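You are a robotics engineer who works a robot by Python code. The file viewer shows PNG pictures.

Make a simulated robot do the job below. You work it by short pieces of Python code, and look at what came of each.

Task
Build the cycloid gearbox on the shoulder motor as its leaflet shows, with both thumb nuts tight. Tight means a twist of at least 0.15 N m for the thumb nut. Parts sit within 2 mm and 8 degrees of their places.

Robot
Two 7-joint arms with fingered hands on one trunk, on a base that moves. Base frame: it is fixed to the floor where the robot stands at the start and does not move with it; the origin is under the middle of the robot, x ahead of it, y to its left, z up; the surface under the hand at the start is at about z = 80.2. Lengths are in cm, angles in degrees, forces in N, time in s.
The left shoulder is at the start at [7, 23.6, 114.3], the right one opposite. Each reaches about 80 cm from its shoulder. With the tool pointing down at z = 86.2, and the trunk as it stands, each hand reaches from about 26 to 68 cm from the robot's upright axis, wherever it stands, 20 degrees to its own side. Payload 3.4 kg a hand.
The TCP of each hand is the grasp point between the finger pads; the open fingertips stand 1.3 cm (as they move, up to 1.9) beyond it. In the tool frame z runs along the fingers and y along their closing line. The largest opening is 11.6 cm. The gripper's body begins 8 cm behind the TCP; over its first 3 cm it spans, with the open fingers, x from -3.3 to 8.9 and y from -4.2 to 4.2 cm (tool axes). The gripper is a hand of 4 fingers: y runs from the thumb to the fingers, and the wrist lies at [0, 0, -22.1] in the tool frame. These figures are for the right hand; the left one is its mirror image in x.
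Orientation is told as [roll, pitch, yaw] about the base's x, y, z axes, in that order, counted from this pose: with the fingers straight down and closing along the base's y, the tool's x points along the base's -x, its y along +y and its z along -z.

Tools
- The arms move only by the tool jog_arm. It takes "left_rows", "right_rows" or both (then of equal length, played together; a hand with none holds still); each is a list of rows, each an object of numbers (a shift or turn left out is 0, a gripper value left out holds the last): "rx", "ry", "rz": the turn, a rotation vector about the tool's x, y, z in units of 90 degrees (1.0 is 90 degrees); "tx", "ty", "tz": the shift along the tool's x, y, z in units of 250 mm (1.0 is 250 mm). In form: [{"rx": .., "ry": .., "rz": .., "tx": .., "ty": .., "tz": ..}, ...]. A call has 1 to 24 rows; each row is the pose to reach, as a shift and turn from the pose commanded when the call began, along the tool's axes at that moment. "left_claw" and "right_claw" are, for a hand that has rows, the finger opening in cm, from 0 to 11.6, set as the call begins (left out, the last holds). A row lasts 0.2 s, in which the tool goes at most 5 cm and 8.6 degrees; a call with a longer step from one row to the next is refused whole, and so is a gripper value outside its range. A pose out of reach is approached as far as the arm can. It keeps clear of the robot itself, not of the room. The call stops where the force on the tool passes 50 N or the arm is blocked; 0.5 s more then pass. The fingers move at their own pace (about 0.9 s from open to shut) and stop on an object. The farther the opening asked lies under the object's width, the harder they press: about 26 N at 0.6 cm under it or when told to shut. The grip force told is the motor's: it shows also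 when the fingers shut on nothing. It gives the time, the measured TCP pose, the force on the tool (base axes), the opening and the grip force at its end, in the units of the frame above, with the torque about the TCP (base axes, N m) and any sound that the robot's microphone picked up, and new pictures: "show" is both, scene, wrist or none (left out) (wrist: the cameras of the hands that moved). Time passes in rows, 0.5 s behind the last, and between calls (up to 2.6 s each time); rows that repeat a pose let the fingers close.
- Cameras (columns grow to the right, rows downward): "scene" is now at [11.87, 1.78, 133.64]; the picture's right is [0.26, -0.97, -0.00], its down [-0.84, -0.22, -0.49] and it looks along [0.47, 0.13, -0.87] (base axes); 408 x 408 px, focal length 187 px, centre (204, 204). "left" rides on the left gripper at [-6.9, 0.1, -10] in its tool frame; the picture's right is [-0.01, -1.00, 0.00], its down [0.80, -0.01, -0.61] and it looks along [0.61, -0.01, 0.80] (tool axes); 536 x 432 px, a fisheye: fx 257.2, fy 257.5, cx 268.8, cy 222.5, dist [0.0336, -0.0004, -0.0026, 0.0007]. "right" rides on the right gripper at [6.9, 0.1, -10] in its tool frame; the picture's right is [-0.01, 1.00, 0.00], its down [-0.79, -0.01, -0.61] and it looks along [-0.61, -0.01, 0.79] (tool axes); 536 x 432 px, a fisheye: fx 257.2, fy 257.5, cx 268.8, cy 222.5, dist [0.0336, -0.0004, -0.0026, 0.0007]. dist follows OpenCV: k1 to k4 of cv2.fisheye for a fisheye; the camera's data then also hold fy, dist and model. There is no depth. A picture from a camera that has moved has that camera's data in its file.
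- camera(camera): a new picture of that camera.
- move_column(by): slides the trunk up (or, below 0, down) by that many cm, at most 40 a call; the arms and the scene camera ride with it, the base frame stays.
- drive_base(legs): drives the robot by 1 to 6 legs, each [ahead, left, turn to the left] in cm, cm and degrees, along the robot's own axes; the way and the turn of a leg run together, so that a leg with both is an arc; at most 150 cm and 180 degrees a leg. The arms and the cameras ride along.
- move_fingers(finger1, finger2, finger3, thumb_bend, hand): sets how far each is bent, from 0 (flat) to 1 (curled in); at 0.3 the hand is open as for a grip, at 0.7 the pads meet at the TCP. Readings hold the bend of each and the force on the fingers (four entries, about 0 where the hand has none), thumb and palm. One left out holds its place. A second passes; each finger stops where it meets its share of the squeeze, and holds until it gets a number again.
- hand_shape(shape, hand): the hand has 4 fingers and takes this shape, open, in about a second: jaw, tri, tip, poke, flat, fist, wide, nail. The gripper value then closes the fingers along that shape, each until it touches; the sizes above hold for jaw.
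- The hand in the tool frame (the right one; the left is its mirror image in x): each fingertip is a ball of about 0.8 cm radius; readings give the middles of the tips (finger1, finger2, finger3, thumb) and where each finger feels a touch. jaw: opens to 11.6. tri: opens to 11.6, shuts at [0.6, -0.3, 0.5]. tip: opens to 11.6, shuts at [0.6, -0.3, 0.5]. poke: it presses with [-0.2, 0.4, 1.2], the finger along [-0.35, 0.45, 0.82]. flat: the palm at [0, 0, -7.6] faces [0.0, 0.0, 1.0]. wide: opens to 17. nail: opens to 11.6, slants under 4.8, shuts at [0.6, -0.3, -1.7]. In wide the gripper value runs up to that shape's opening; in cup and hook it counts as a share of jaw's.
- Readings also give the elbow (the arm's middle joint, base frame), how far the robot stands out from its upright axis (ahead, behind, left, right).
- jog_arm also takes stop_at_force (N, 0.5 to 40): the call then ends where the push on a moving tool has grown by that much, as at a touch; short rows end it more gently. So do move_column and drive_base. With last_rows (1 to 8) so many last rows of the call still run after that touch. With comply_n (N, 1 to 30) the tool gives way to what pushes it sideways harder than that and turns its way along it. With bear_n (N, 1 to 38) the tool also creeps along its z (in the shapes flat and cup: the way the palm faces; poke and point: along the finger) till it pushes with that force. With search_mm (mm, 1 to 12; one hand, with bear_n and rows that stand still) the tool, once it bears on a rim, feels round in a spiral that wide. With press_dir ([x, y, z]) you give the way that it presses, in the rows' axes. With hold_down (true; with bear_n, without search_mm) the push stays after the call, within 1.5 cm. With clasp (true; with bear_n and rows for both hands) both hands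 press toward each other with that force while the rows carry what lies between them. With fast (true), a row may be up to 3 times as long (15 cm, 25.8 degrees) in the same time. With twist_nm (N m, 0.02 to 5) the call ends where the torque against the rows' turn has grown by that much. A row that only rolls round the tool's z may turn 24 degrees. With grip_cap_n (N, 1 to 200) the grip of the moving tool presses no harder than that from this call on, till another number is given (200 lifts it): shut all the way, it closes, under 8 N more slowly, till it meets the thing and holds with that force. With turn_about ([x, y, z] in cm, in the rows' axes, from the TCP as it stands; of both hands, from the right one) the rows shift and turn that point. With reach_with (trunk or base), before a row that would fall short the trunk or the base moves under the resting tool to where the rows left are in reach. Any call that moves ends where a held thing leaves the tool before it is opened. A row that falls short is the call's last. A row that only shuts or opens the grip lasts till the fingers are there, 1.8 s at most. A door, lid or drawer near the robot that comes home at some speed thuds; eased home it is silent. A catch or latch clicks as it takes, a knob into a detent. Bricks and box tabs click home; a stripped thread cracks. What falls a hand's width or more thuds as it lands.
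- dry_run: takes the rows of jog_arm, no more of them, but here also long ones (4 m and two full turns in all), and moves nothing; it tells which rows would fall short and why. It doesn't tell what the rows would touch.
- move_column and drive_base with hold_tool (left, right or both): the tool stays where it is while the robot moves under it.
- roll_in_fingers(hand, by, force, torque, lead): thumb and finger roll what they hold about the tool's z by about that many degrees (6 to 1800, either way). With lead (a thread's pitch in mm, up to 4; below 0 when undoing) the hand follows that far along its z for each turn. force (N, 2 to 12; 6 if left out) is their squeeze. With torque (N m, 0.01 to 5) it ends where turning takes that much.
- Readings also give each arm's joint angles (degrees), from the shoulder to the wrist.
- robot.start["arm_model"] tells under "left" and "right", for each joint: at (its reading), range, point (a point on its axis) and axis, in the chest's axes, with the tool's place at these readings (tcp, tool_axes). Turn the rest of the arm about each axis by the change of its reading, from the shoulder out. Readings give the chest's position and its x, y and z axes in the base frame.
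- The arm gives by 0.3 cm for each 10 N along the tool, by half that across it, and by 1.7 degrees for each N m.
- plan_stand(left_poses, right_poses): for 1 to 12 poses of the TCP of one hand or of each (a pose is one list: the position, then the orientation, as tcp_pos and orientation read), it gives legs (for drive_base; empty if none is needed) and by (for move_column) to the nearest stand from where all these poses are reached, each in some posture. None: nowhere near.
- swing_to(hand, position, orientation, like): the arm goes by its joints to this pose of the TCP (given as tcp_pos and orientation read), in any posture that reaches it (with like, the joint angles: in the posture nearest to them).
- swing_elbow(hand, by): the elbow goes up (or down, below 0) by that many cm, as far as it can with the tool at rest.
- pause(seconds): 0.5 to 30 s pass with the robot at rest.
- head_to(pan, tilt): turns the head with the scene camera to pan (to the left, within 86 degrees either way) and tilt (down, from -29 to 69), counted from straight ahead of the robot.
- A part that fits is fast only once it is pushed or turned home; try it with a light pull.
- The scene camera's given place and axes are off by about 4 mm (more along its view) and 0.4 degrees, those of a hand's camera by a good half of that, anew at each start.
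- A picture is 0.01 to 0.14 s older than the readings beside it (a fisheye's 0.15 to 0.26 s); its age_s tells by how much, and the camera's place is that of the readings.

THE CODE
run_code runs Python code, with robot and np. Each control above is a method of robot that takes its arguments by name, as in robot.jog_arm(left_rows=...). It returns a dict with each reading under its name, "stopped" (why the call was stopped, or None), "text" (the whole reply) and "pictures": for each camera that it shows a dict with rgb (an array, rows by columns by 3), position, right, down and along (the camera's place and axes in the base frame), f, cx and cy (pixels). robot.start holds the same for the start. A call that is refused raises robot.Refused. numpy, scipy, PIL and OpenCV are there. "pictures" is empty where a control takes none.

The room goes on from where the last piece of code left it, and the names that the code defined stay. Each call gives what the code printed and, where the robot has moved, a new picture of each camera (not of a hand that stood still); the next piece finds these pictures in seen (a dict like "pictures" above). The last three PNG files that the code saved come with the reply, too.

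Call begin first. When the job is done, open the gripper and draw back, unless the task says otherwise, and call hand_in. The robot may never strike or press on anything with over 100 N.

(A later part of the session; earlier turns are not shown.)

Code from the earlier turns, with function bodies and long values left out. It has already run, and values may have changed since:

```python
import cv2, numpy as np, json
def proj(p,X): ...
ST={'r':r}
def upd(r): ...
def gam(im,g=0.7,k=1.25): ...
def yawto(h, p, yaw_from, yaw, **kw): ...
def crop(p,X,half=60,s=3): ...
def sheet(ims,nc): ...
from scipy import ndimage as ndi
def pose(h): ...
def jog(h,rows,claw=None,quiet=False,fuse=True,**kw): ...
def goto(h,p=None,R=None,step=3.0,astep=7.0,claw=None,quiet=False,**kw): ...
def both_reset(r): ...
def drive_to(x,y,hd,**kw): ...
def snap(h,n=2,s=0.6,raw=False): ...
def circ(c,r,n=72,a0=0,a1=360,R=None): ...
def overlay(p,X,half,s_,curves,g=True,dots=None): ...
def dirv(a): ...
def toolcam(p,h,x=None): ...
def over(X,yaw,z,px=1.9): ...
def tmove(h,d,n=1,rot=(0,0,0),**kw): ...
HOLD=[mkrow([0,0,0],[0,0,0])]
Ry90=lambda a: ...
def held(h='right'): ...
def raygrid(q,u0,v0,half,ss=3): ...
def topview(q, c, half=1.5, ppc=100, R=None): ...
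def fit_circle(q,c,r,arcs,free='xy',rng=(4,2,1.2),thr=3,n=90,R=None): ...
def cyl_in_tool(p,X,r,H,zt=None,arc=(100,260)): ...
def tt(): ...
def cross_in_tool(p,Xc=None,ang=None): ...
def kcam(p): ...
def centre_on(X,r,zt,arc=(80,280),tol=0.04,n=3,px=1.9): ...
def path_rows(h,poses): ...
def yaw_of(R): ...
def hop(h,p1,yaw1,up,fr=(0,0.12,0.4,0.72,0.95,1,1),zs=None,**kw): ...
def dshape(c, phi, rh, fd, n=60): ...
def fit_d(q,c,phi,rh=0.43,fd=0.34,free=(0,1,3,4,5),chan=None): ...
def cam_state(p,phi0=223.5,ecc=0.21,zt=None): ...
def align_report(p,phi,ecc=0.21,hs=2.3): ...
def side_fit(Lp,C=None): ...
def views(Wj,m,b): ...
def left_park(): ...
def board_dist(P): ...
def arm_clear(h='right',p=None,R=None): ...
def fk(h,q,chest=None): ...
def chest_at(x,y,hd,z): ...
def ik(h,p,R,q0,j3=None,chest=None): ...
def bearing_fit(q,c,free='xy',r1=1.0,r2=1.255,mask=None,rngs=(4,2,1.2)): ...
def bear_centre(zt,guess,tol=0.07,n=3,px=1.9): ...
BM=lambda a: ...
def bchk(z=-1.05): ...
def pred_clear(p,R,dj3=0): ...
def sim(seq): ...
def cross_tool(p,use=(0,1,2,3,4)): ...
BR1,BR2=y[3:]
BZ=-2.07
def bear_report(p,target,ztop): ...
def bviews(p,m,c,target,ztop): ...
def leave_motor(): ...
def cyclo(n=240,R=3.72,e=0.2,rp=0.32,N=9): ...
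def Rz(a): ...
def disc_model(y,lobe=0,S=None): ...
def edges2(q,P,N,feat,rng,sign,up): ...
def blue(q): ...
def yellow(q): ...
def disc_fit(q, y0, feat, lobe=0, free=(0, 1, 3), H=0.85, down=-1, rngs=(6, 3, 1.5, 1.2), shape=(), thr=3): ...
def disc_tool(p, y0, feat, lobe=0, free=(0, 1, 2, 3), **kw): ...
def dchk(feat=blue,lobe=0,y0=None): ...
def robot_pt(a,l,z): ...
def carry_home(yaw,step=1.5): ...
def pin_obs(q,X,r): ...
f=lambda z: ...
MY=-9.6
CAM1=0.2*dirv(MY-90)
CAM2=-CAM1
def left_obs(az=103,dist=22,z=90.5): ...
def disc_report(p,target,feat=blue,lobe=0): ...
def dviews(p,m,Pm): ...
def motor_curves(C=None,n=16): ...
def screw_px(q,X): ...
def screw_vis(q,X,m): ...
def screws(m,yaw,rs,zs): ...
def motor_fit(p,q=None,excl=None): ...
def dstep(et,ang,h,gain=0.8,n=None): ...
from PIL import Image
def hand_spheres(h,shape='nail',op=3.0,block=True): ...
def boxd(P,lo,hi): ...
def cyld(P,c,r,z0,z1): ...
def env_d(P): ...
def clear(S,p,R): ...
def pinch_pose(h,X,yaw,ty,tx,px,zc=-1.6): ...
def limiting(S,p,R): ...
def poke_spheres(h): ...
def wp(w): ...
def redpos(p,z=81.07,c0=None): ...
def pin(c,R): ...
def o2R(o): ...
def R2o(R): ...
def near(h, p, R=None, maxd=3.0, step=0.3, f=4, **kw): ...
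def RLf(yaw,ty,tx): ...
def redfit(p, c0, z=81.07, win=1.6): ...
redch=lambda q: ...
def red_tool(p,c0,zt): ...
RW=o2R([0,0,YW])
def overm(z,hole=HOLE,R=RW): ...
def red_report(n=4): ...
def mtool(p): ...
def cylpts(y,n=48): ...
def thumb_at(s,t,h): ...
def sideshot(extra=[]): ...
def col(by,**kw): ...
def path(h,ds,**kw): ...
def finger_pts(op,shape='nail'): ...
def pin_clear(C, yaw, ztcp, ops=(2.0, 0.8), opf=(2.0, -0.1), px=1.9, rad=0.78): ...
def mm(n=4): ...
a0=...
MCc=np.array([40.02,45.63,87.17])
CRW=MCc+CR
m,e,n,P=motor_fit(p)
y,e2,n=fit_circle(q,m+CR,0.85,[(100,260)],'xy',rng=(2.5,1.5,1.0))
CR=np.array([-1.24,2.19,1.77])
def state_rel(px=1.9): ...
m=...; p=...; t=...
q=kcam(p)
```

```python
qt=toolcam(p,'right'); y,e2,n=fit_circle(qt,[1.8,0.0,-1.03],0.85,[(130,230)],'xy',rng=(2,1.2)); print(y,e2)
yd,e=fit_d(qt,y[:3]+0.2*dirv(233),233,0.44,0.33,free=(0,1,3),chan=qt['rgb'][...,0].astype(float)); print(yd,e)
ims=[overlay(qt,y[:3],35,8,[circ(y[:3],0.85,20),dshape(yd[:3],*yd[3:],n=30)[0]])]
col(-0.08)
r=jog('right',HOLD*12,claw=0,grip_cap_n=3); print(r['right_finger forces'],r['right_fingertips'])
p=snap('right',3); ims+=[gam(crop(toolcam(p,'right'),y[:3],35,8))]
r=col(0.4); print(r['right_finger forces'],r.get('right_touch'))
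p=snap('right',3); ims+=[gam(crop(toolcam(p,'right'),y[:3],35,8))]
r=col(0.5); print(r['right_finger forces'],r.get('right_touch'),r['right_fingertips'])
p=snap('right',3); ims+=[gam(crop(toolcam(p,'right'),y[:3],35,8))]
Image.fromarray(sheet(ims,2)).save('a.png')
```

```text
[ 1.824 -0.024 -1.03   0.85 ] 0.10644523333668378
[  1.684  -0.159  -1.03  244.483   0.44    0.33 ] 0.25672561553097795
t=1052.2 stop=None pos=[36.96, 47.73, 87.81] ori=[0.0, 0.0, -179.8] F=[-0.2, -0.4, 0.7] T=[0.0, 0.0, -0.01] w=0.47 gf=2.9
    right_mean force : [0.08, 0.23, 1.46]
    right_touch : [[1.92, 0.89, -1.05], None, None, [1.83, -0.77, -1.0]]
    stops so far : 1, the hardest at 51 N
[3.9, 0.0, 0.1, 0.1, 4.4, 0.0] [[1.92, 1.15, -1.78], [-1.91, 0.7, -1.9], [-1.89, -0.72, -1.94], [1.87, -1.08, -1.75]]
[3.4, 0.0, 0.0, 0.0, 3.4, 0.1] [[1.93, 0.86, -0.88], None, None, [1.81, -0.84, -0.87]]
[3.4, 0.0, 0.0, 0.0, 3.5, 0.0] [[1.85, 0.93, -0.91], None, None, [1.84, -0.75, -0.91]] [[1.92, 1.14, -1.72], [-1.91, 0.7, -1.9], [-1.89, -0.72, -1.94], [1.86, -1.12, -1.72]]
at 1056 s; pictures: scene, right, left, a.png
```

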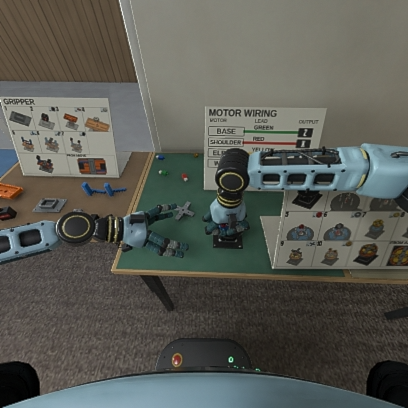

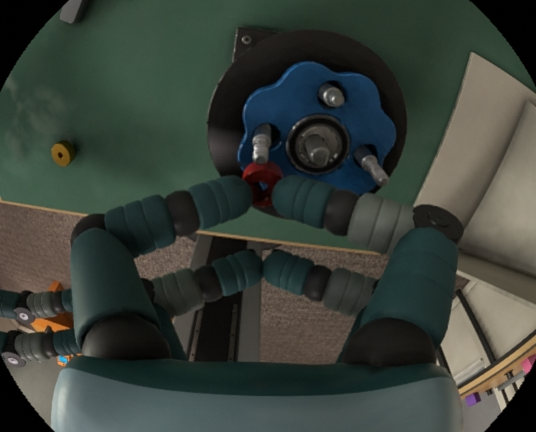

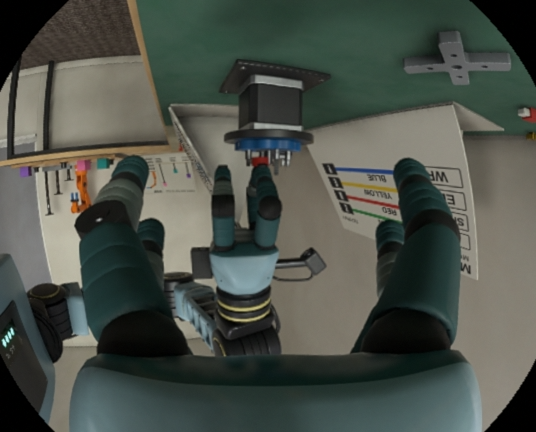

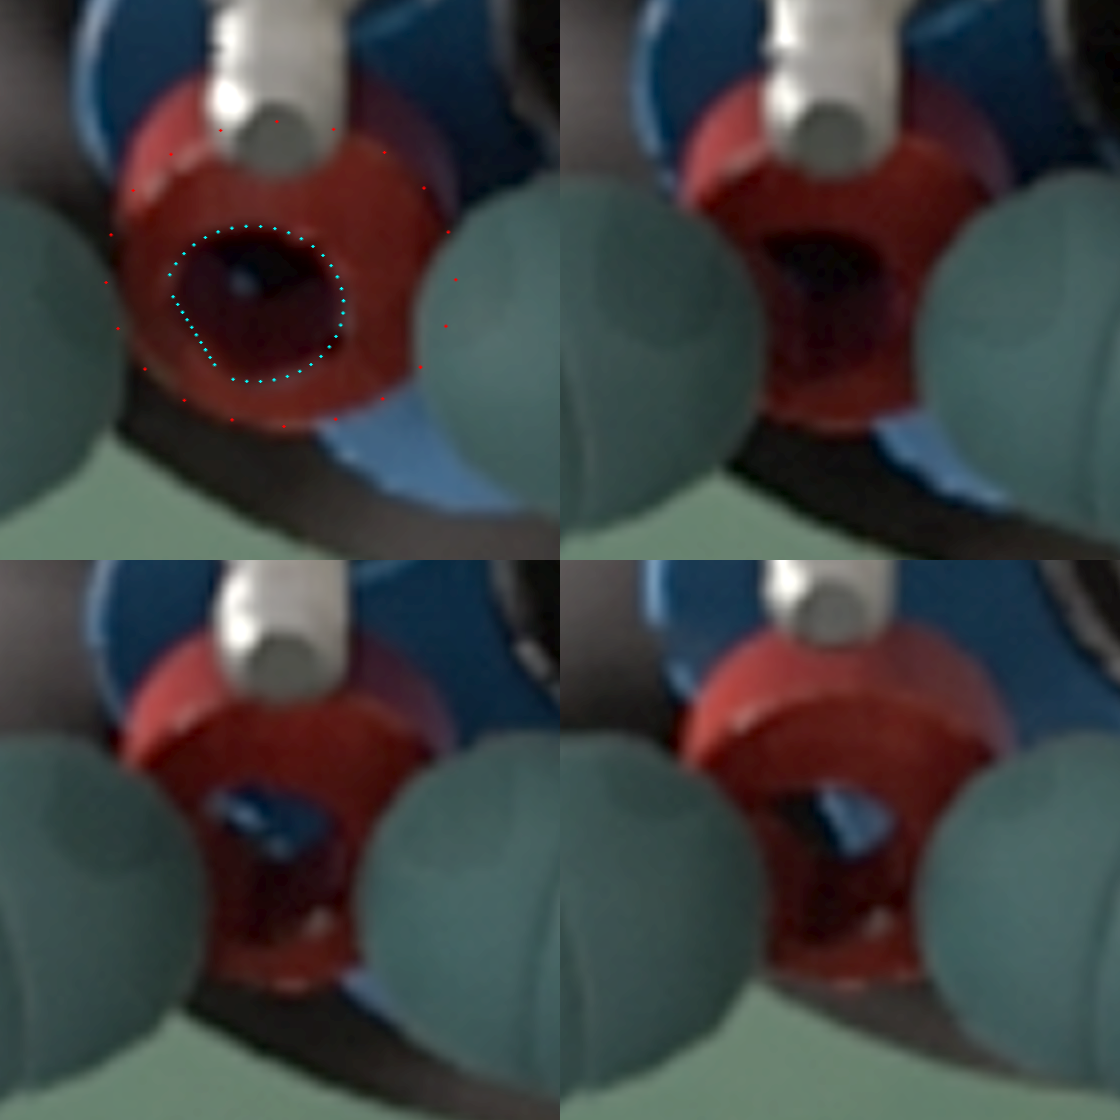

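```python
r=col(1.2); r=col(1.5); print(r['right_finger forces'],r['right_tcp_pos'],r['chest position'])
YW=-47.5; RW=o2R([0,0,YW]); HOLE=np.array([1.70,-0.15,0]); z=pose('right')[0][2]
for yw in np.linspace(-180,YW,4)[1:]:
    goto('right',overm(z,HOLE,o2R([0,0,yw])),[0,0,yw],step=0.6,astep=4,quiet=True); print(ST['r']['right_finger forces'])
left_obs(az=103,dist=22,z=90.5)
p=snap('right',6); qt=toolcam(p,'right')
yt,e2,n=fit_circle(qt,[1.82,0.0,-1.0],0.85,[(160,200)],'x',rng=(2,1.2)); yb,e3,n=fit_circle(qt,[1.85,0.0,-0.15],0.85,[(-60,60)],'xy',rng=(2,1.2)); print(yt,yb,e2,e3,ST['r']['right_fingertips'])
cc=np.array([1.83,yb[1],-1.0]); hh=cc+0.2*dirv(232)
im=overlay(qt,cc,28,16,[circ(cc,0.85,40),circ(cc+[0,0,0.85],0.85,40),dshape(hh,232,0.44,0.33,n=30)[0],dshape(hh+[0,0,0.85],232,0.44,0.33,n=30)[0]]); Image.fromarray(im).save('b.png')
Image.fromarray(sideshot()).save('a.png')
```

```text
[3.4, 0.0, 0.1, 0.1, 3.5, 0.0] [36.93, 47.87, 91.44] [-3.73, 59.39, 117.26]
[3.3, 0.0, 0.0, 0.1, 3.3, 0.0]
[3.2, 0.0, 0.0, 0.0, 3.3, 0.0]
[3.1, 0.1, 0.0, 0.0, 3.2, 0.0]
[ 1.822  0.    -1.     0.85 ] [ 1.796  0.02  -0.15   0.85 ] 0.10197403178986743 0.11511614183445189 [[1.92, 1.14, -1.72], [-1.91, 0.7, -1.9], [-1.89, -0.72, -1.94], [1.86, -1.12, -1.72]]
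at 1068 s; pictures: scene, right, left, b.png, a.png
```

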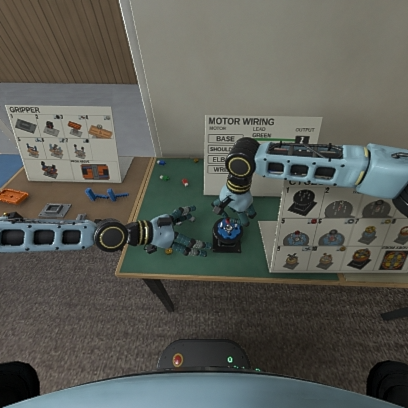

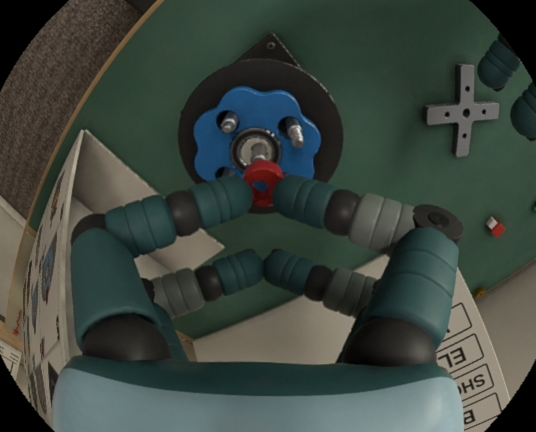

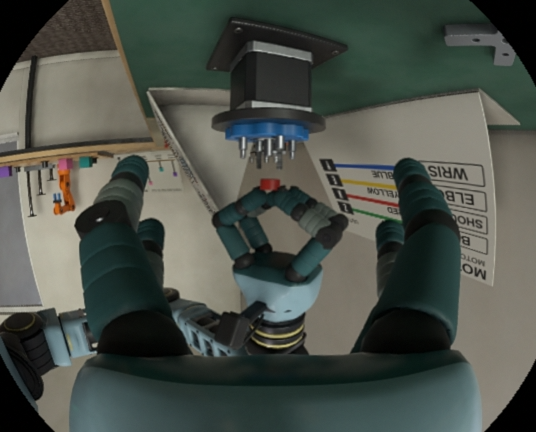

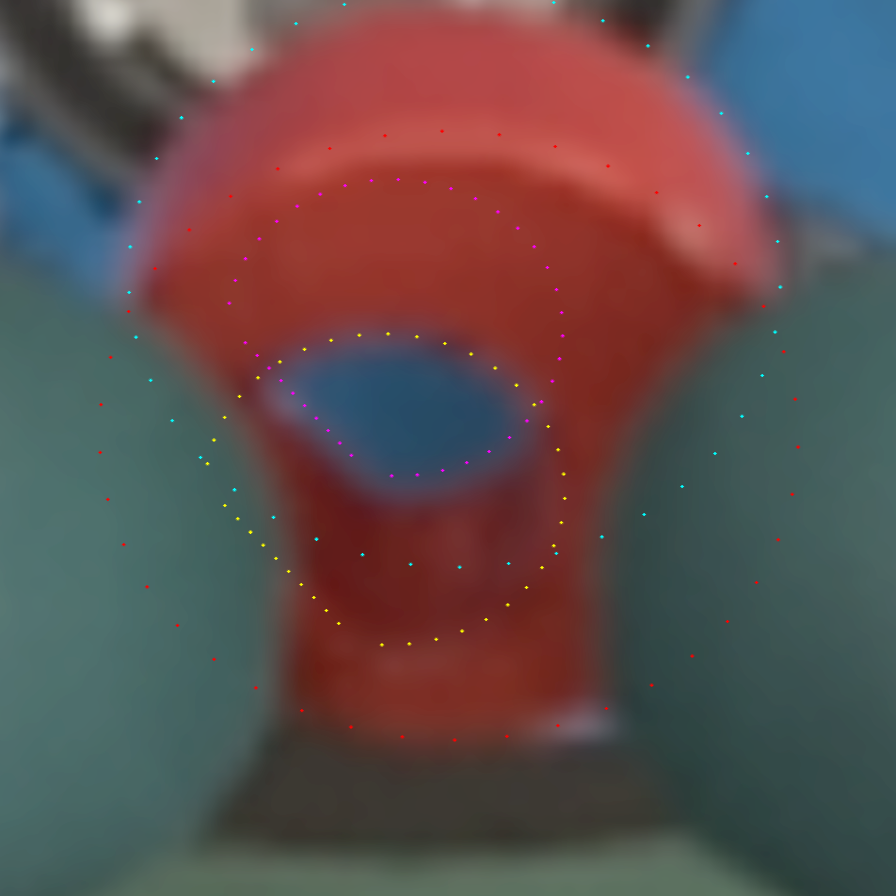

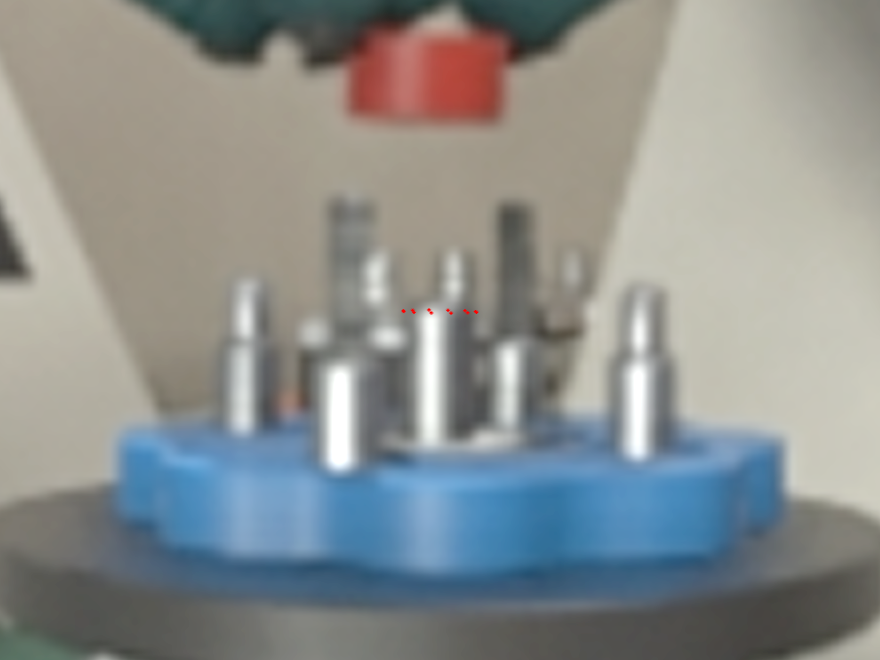

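```python
def side_red(Lj,ml,h0):
    # cam silhouette in the vertical plane through the motor axis, facing the left camera
    d=Lj['position']-ml; d[2]=0; D=np.linalg.norm(d); d/=D; w=np.cross([0,0,1],d)   # w: sideways
    a=np.arange(-1.5,1.5,0.02); b=np.arange(h0-0.6,h0+1.4,0.02); A,B=np.meshgrid(a,b); Xs=ml+A[...,None]*w+B[...,None]*np.array([0,0,1.])+0.2*d
    uv=proj(Lj,Xs); rgb=Lj['rgb'].astype(float); red=(rgb[...,0]-0.5*(rgb[...,1]+rgb[...,2])); T=ndi.map_coordinates(red,[uv[...,1],uv[...,0]],order=3)
    hi=np.percentile(T,85); lo=np.percentile(T,30); M=T>(hi+lo)/2
    rows=np.nonzero(M.sum(1)>50)[0]; r0=rows[0]; band=M[r0+8:r0+24]; L=np.median([a[np.nonzero(x)[0][0]] for x in band]); Rr=np.median([a[np.nonzero(x)[0][-1]] for x in band])
    cols=np.nonzero((a>L+0.15)&(a<Rr-0.15))[0]; bot=np.array([b[np.nonzero(M[:,j])[0][0]] if M[:,j].any() else np.nan for j in cols]); ok=np.isfinite(bot); k=np.polyfit(a[cols][ok],bot[ok],1)
    hb=np.polyval(k,(L+Rr)/2); ch=Lj['position'][2]-ml[2]
    hb+= abs(ch-hb)*0.75/D   # the lowest silhouette point is the near or far rim
    return (L+Rr)/2,Rr-L,hb,np.degrees(k[0]),w
HR=np.array([1.645,-0.138,-0.15])
def hole_at(z): return HR+(z-HR[2])*(HR-toolcam(p,'right')['position'])/(HR-toolcam(p,'right')['position'])[2]
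def rep2(show=False):
    global p,m
    p=snap('right',4); m,e,n,P=motor_fit(p); Lj=snap('left',4); ml,e=side_fit(Lj); qt=toolcam(p,'right')
    h0=(p['kp']+p['kR']@HR-m)[2]; lat,wd,hb,tl,w=side_red(Lj,ml,h0)
    ax=p['kR'].T@(m+[0,0,hb]-p['kp']); go=ax-hole_at(ax[2])
    yb,e3,n=fit_circle(qt,[1.8,0.0,-0.15],0.85,[(-55,55)],'xy',rng=(2,1.2)); yt,e2,n=fit_circle(qt,[1.82,0.0,-1.0],0.85,[(160,200)],'x',rng=(2,1.2))
    want=0.2*dirv(MY+90)@w; gw=(p['kR']@go)@w
    print('h0 %.2f side: h %.2f width %.2f tilt %.1f to-go(side) %.3f | wrist to-go'%(h0,hb,wd,tl,want-lat),go[:2],'its side part %.3f'%gw,'z',ax[2].round(2),'| bot',yb[:2],'top',yt[0].round(3),ST['r']['right_finger forces'][0::4])
    if show:
        Image.fromarray(overlay(Lj,ml+[0,0,2.0],55,8,[circ(ml+[0,0,2.3],0.4,12)])[::-1,::-1][100:760]).save('a.png')
        Image.fromarray(overlay(qt,[1.8,0,-0.8],45,9,[])).save('b.png')
    return go,hb,want-lat,p['kR'].T@w
go,hb,sl,wt=rep2()
tmove('right',[go[0],go[1],0],quiet=True,fuse=False)
col(-(hb-2.65)); go,hb,sl,wt=rep2(True); print(wt)
```

```text
h0 4.32 side: h 4.39 width 1.66 tilt -0.9 to-go(side) 0.094 | wrist to-go [ 0.023 -0.108] its side part 0.106 z -0.22 | bot [1.796 0.026] top 1.821 [3.1, 3.2]
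h0 2.64 side: h 2.64 width 1.52 tilt -2.7 to-go(side) -0.116 | wrist to-go [0.049 0.02 ] its side part 0.007 z -0.16 | bot [1.796 0.026] top 1.829 [3.1, 3.1]
[ 0.491 -0.871  0.001]
at 1072 s; pictures: scene, right, left, a.png, b.png
```

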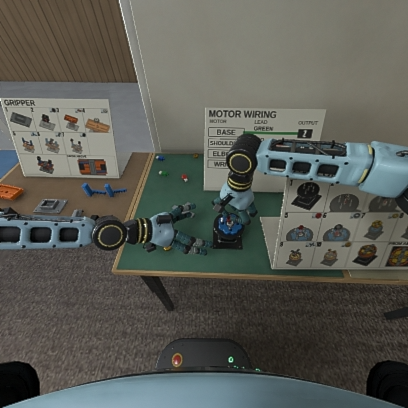

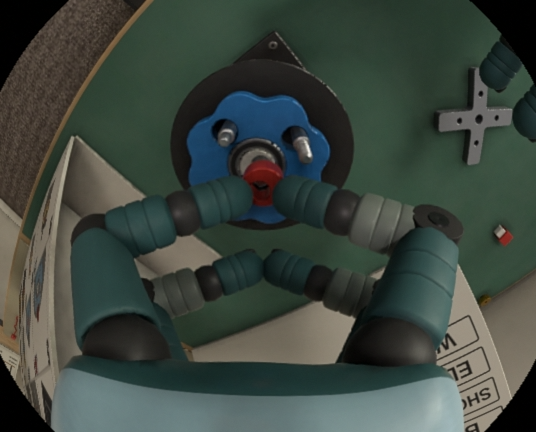

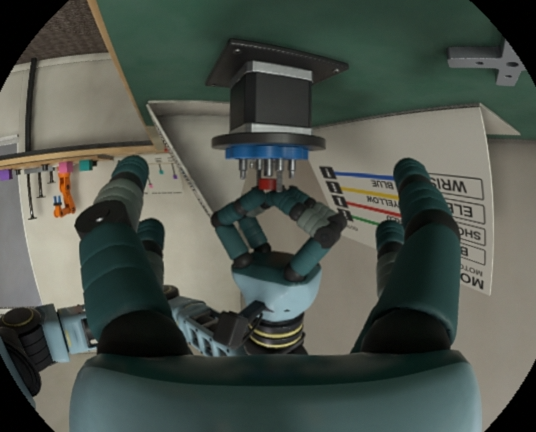

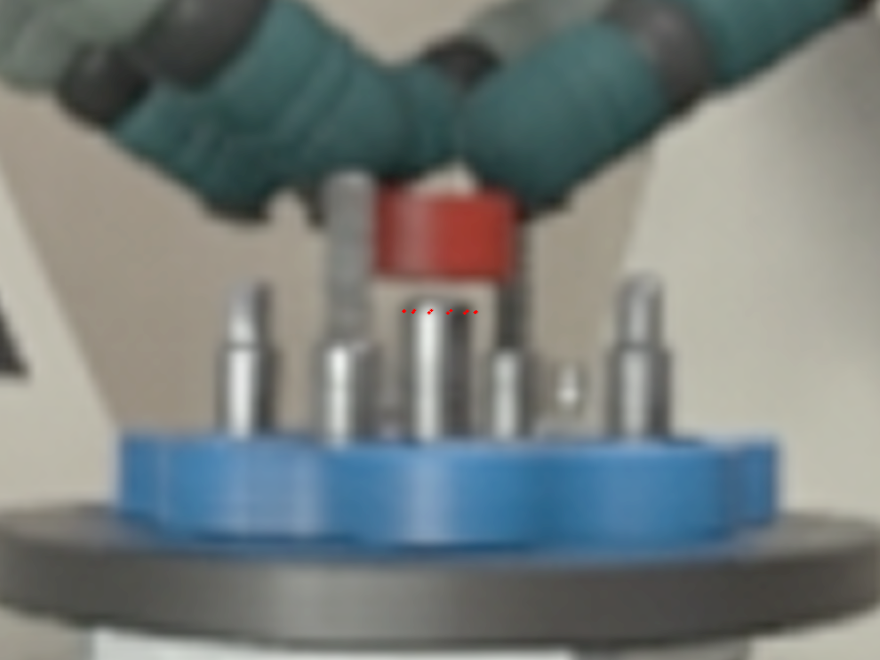

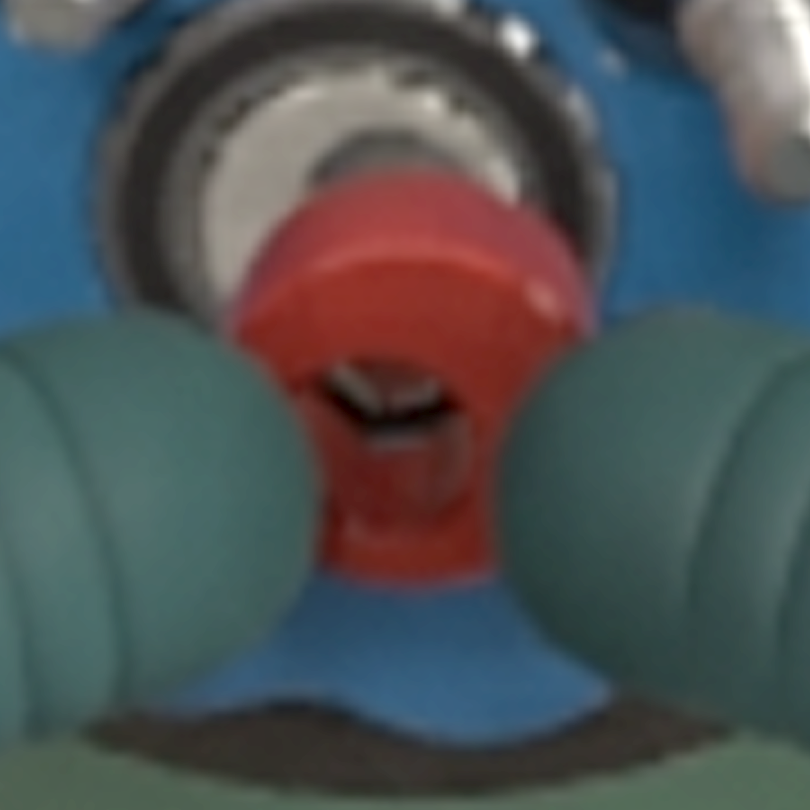

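```python
for i in range(4):
    if np.hypot(go[0],go[1])<0.03: break
    tmove('right',[0.7*go[0],0.7*go[1],0],quiet=True,fuse=False); go,hb,sl,wt=rep2()
if hb>2.55: col(-(hb-2.47)); go,hb,sl,wt=rep2(True)
```

```text
h0 2.55 side: h 2.59 width 1.52 tilt -2.1 to-go(side) -0.096 | wrist to-go [-0.002 -0.017] its side part 0.014 z -0.19 | bot [1.804 0.029] top 1.829 [3.1, 3.1]
h0 2.51 side: h 2.57 width 1.46 tilt -3.1 to-go(side) -0.086 | wrist to-go [-0.044 -0.055] its side part 0.027 z -0.21 | bot [1.796 0.025] top 1.826 [3.1, 3.1]
at 1076 s; pictures: scene, a.png, b.png
```

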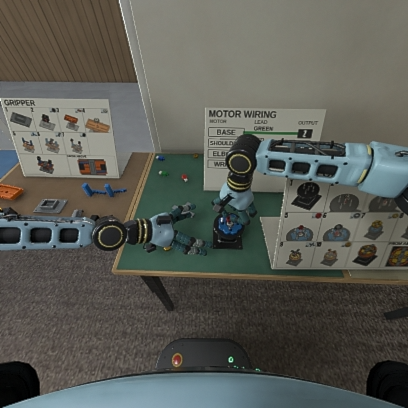

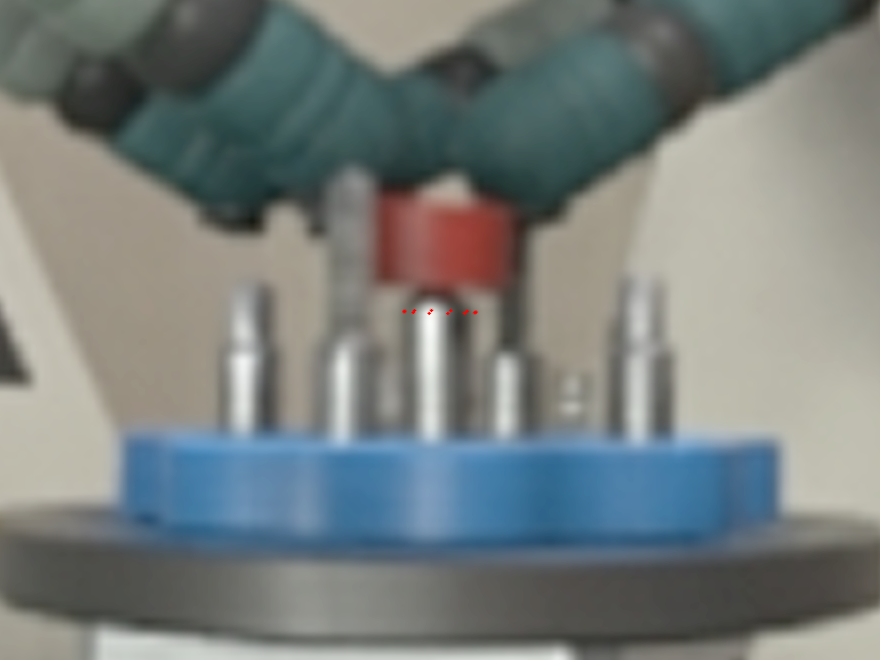

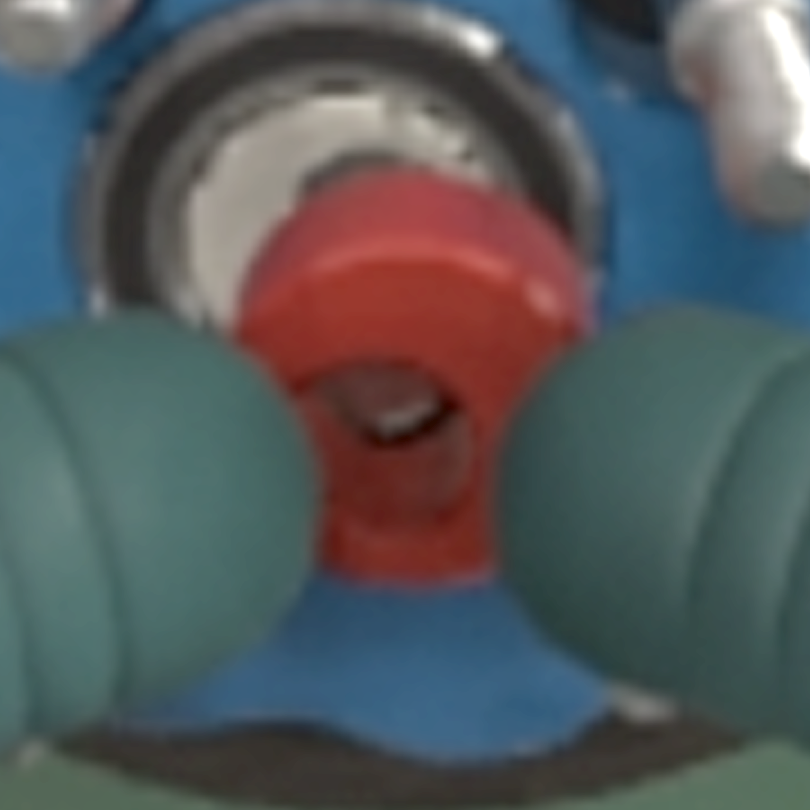

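```python
for i in range(4):
    if np.hypot(go[0],go[1])<0.03: break
    tmove('right',[0.75*go[0],0.75*go[1],0],quiet=True,fuse=False); go,hb,sl,wt=rep2()
if np.hypot(go[0],go[1])<0.04:
    r=col(-0.2); print(r['right_wrist_force'],r.get('right_touch')); go,hb,sl,wt=rep2(True)
```

```text
h0 2.45 side: h 2.50 width 1.46 tilt -3.6 to-go(side) -0.086 | wrist to-go [ 0.019 -0.009] its side part 0.017 z -0.2 | bot [1.802 0.028] top 1.826 [3.0, 3.1]
[-0.7, -0.4, 0.4] [[1.89, 0.87, -0.88], None, None, [1.72, -0.84, -0.92]]
h0 2.27 side: h 2.35 width 1.52 tilt -4.9 to-go(side) -0.016 | wrist to-go [ 0.017 -0.004] its side part 0.012 z -0.22 | bot [1.802 0.029] top 1.825 [3.1, 3.1]
at 1079 s; pictures: scene, a.png, b.png
```

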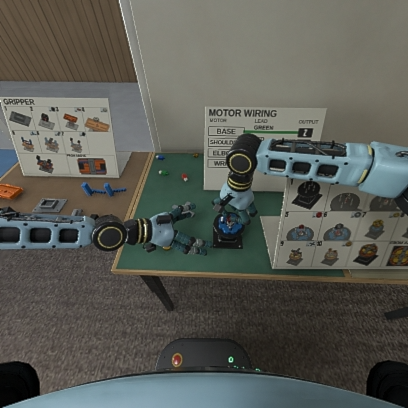

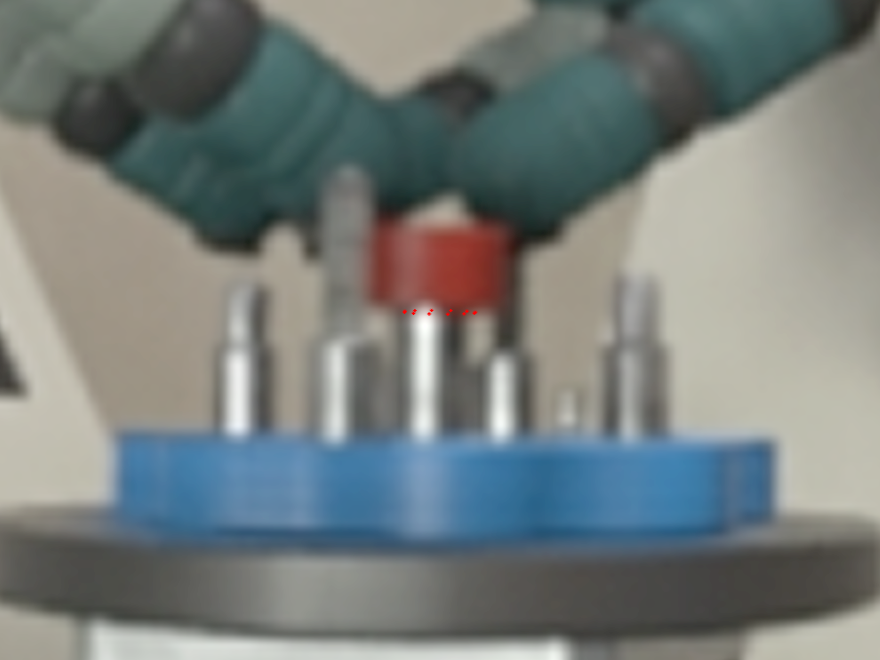

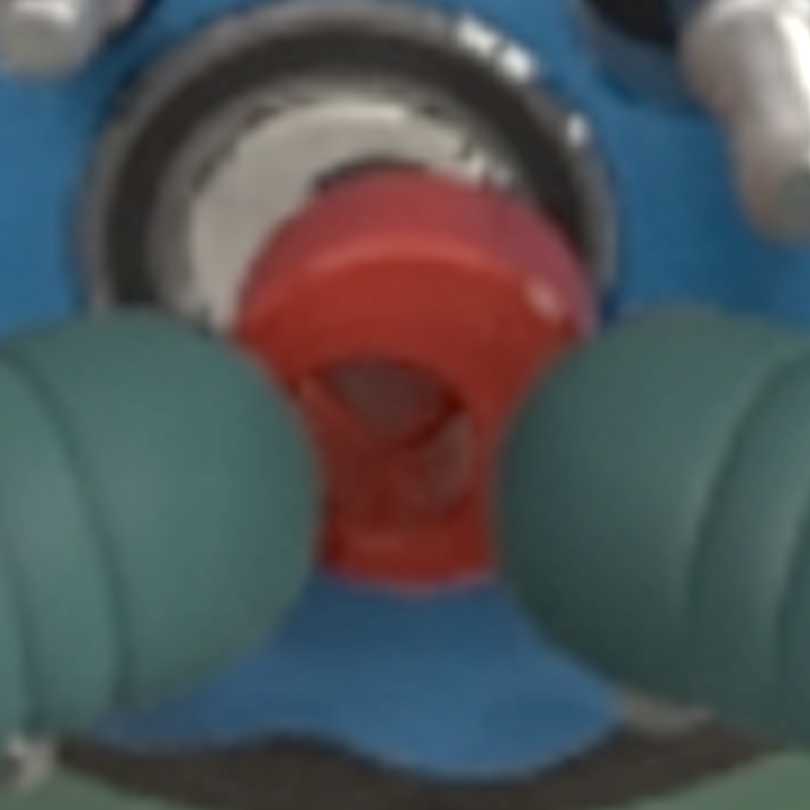

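```python
for by in(0.2,0.25,0.3):
    r=col(-by); print(r['right_wrist_force'],r.get('right_touch')); go,hb,sl,wt=rep2(True)
    if np.hypot(go[0],go[1])>0.1 or abs(go[2]-0)>1 or min(r['right_finger forces'][0::4])<1.5 or r['right_wrist_force'][2]>2.5: break
```

```text
[0.1, 0.4, -0.2] [[1.89, 0.88, -0.86], None, None, [1.73, -0.83, -0.89]]
h0 2.06 side: h 2.12 width 1.52 tilt -4.3 to-go(side) -0.156 | wrist to-go [0.041 0.038] its side part -0.013 z -0.2 | bot [1.81  0.041] top 1.835 [3.1, 3.2]
[0.2, -0.2, -0.4] [[1.9, 0.92, -0.88], None, None, [1.75, -0.79, -0.88]]
h0 1.80 side: h 1.92 width 1.52 tilt -7.7 to-go(side) -0.278 | wrist to-go [-0.016  0.007] its side part -0.014 z -0.28 | bot [1.781 0.037] top 1.802 [3.0, 3.4]
[-0.2, -1.4, 1.3] [[1.9, 0.88, -0.91], None, None, [1.76, -0.78, -0.92]]
h0 1.53 side: h 1.57 width 1.41 tilt -5.2 to-go(side) -0.131 | wrist to-go [0.029 0.009] its side part 0.006 z -0.19 | bot [1.777 0.029] top 1.805 [2.9, 3.9]
at 1085 s; pictures: scene, right, left, a.png, b.png
```

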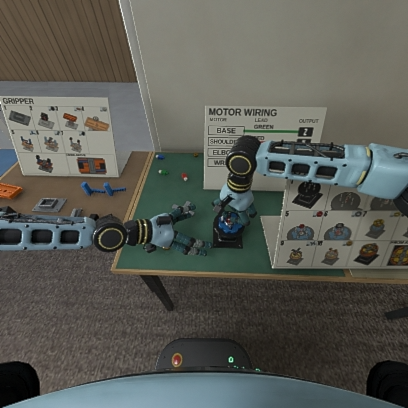

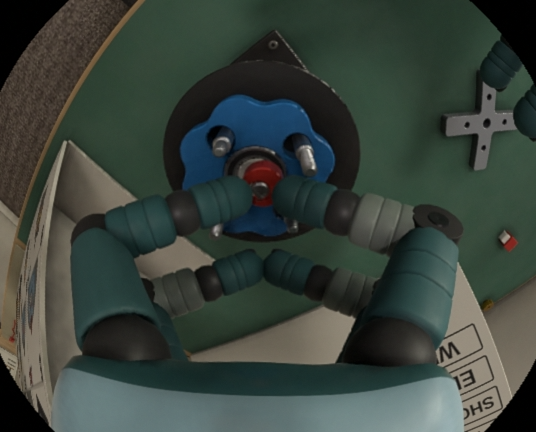

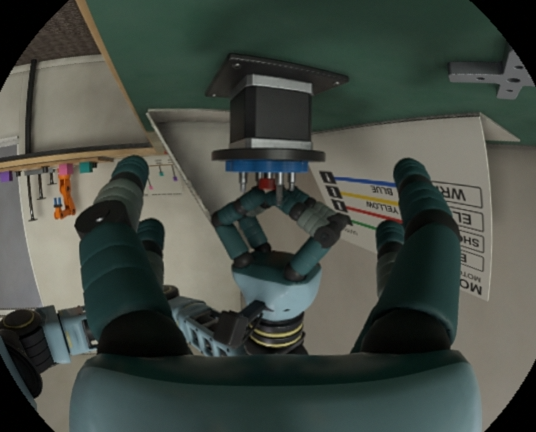

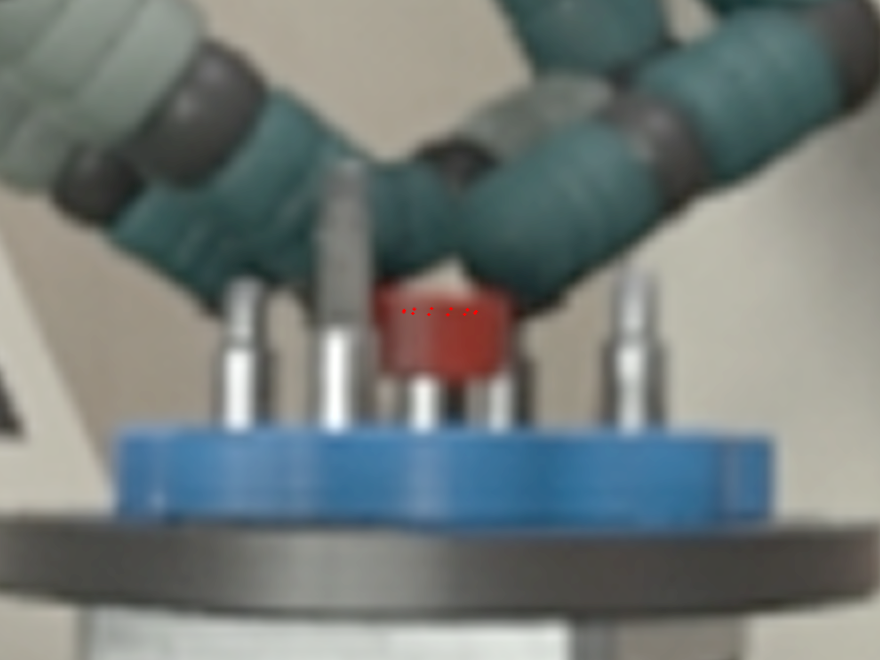

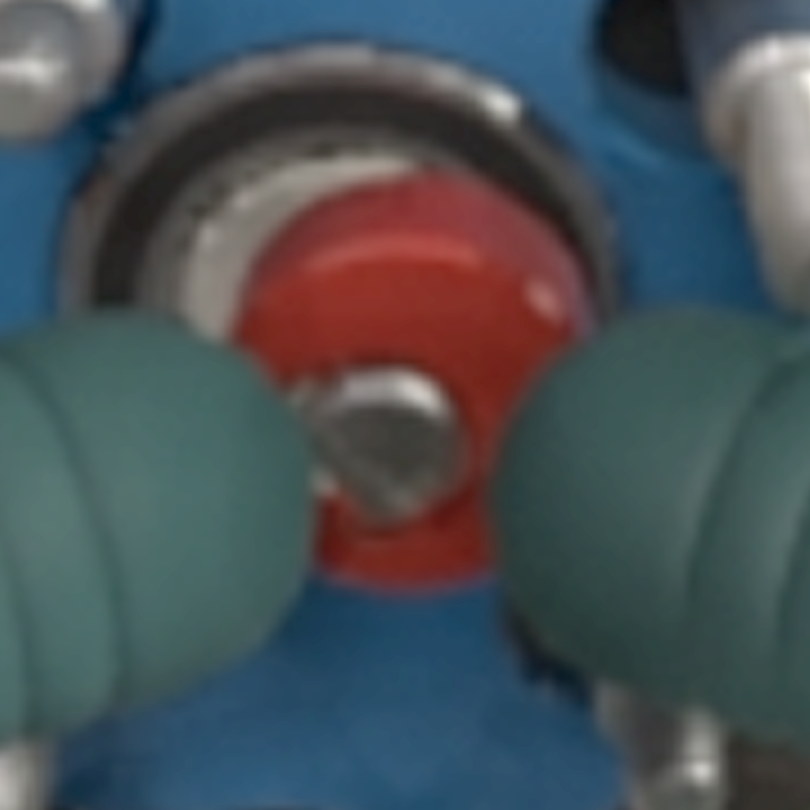

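```python
r=jog('right',HOLD*7,claw=1.8); print(r['right_finger forces'])
r=col(1.6); r=col(116-r['chest position'][2]); tmove('right',[0,0,-1.0],n=2,quiet=True)
p=snap('right',4); m,e,n,P=motor_fit(p); q=kcam(p); print(m,CAM1,CAM2)
C2=m+0.2*dirv(MY+90)
Image.fromarray(sideshot([circ(0.2*dirv(MY+90)+[0,0,h_],0.85,24) for h_ in(0.88,1.75)])).save('a.png')
Image.fromarray(overlay(q,C2+[0,0,1.5],55,8,[circ(C2+[0,0,1.75],0.85,30)])).save('b.png')
```

```text
t=1087.2 stop=None pos=[41.19, 44.43, 88.47] ori=[-0.1, 0.0, -47.9] F=[0.1, -0.8, -0.3] T=[0.01, -0.01, 0.02] w=1.77 gf=0.1
    right_mean force : [-0.11, -0.3, 0.16]
    stops so far : 1, the hardest at 51 N
[0.0, 0.0, 0.0, 0.0, 0.0, 0.1]
[39.977 45.605 87.128] [-0.033 -0.197  0.   ] [ 0.033  0.197 -0.   ]
at 1091 s; pictures: scene, right, left, a.png, b.png
```

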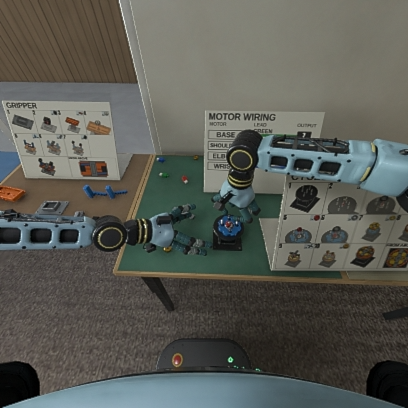

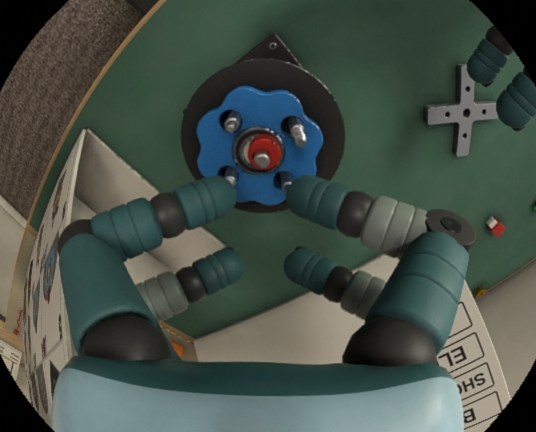

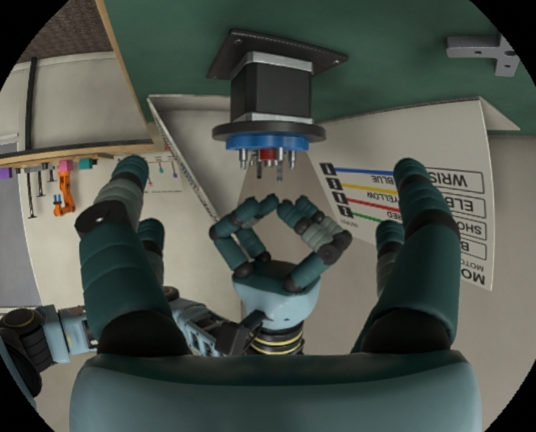

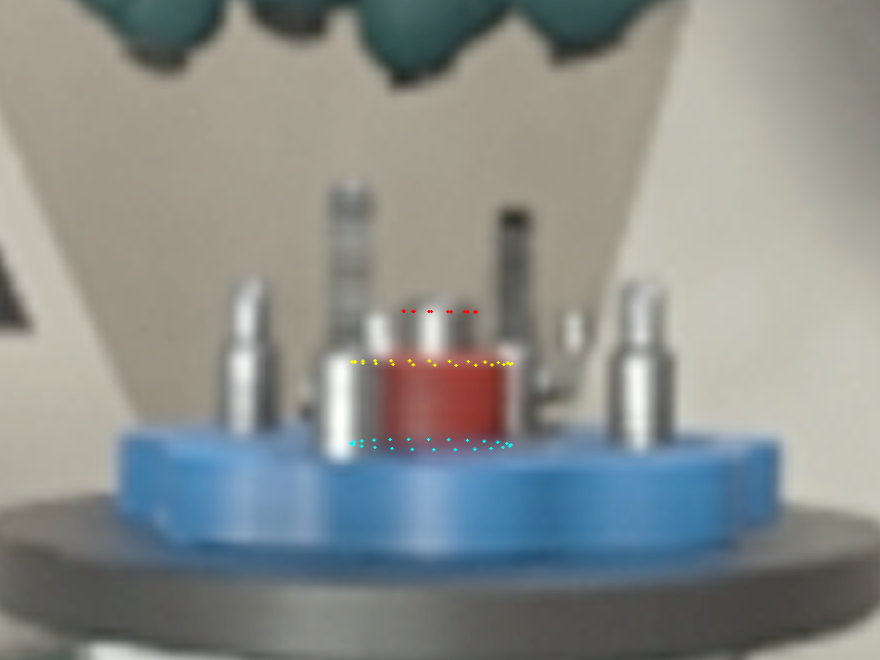

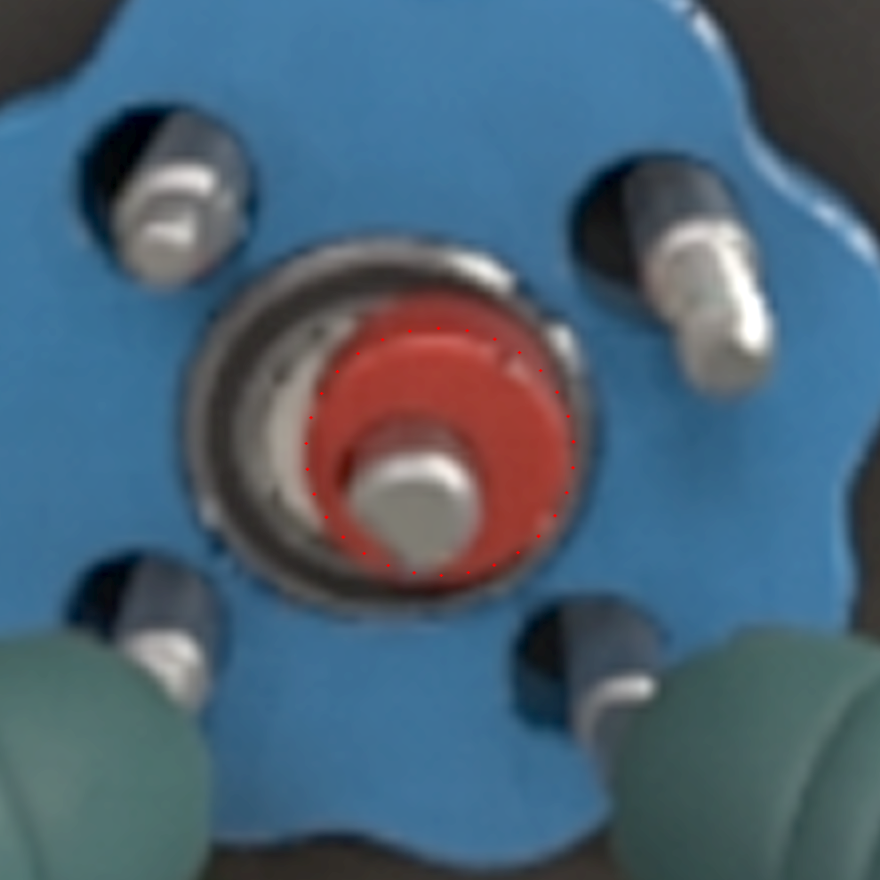

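```python
print(BZ,BR1,BR2)
leave_motor(); arm_clear('right')
r=both_reset(robot.move_column(by=120-ST['r']['chest position'][2]))
goto('right',[44,42,119],[0,0,-10],quiet=True); arm_clear('right'); print(ST['r']['left_tcp_pos'],ST['r']['left_elbow'],ST['r']['stands out'])
drive_to(-3,-3,-7.5); arm_clear('right'); arm_clear('left')
```

```text
-2.07 1.0498178481369094 1.2770506553339895
   elbow [ 22.9   24.31 127.03] forearm axis {'gear': 26.1, 'wiring': 43.2} hand axis {'gear': 20.0, 'wiring': 35.6} hand surface {'gear': 12.7, 'wiring': 27.5}
   elbow [ 21.99  23.01 131.23] forearm axis {'gear': 30.3, 'wiring': 46.7} hand axis {'gear': 23.3, 'wiring': 38.0} hand surface {'gear': 16.5, 'wiring': 31.4}
[42.31, 80.06, 123.03] [10.7, 109.13, 120.92] [54.7, 26.3, 56.9, 39.1]
base [-2.68, -1.52, -7.3] None
   elbow [ 23.19 -37.93 131.3 ] forearm axis {'gear': 35.0, 'wiring': 49.5} hand axis {'gear': 24.9, 'wiring': 41.5} hand surface {'gear': 17.1, 'wiring': 32.7}
   elbow [ 12.22  47.81 120.8 ] forearm axis {'gear': 26.0, 'wiring': 44.2} hand axis {'gear': 20.0, 'wiring': 37.2} hand surface {'gear': 12.0, 'wiring': 28.2}
at 1106 s; pictures: scene, right, left
```

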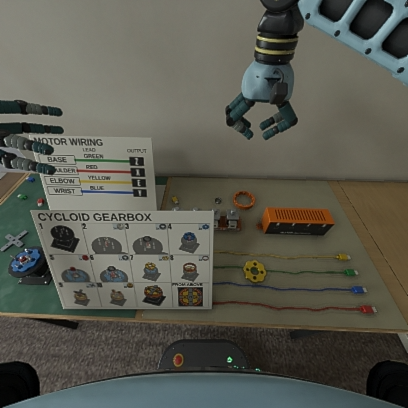

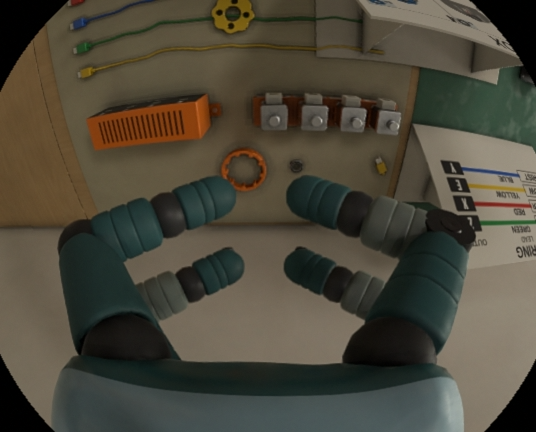

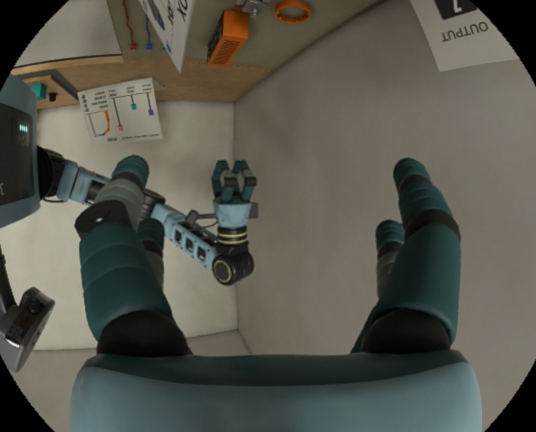

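```python
drive_to(10,-4,-7.5); arm_clear('right'); arm_clear('left')
BB=np.array([61.3,-16.2,81.05])
goto('right',over(BB,-10,100)+[4,0,0],[0,0,-10],quiet=True,claw=3.8); arm_clear('right')
p=snap('right',3); q=kcam(p); PB1=q
T=gam(topview(q,[58,-20,81.0],15,33)); Image.fromarray(T).save('a.png')
Image.fromarray(gam(crop(q,BB,30,12))).save('b.png'); print(q['position'],ST['r']['right_joint angles'])
```

```text
base [9.68, -4.29, -7.6] None
   elbow [ 35.7  -40.28 131.44] forearm axis {'gear': 37.9, 'wiring': 46.0} hand axis {'gear': 32.5, 'wiring': 37.2} hand surface {'gear': 25.6, 'wiring': 28.4}
   elbow [ 24.72  45.38 121.1 ] forearm axis {'gear': 21.9, 'wiring': 34.5} hand axis {'gear': 24.0, 'wiring': 27.3} hand surface {'gear': 16.8, 'wiring': 18.8}
   elbow [ 40.52 -32.63 122.15] forearm axis {'gear': 27.2, 'wiring': 28.2} hand axis {'gear': 32.0, 'wiring': 23.7} hand surface {'gear': 23.2, 'wiring': 16.3}
[ 60.57  -15.266 109.806] [95.0, 6.8, -95.0, 50.6, 96.8, -89.6, -44.0]
at 1110 s; pictures: scene, right, left, a.png, b.png
```

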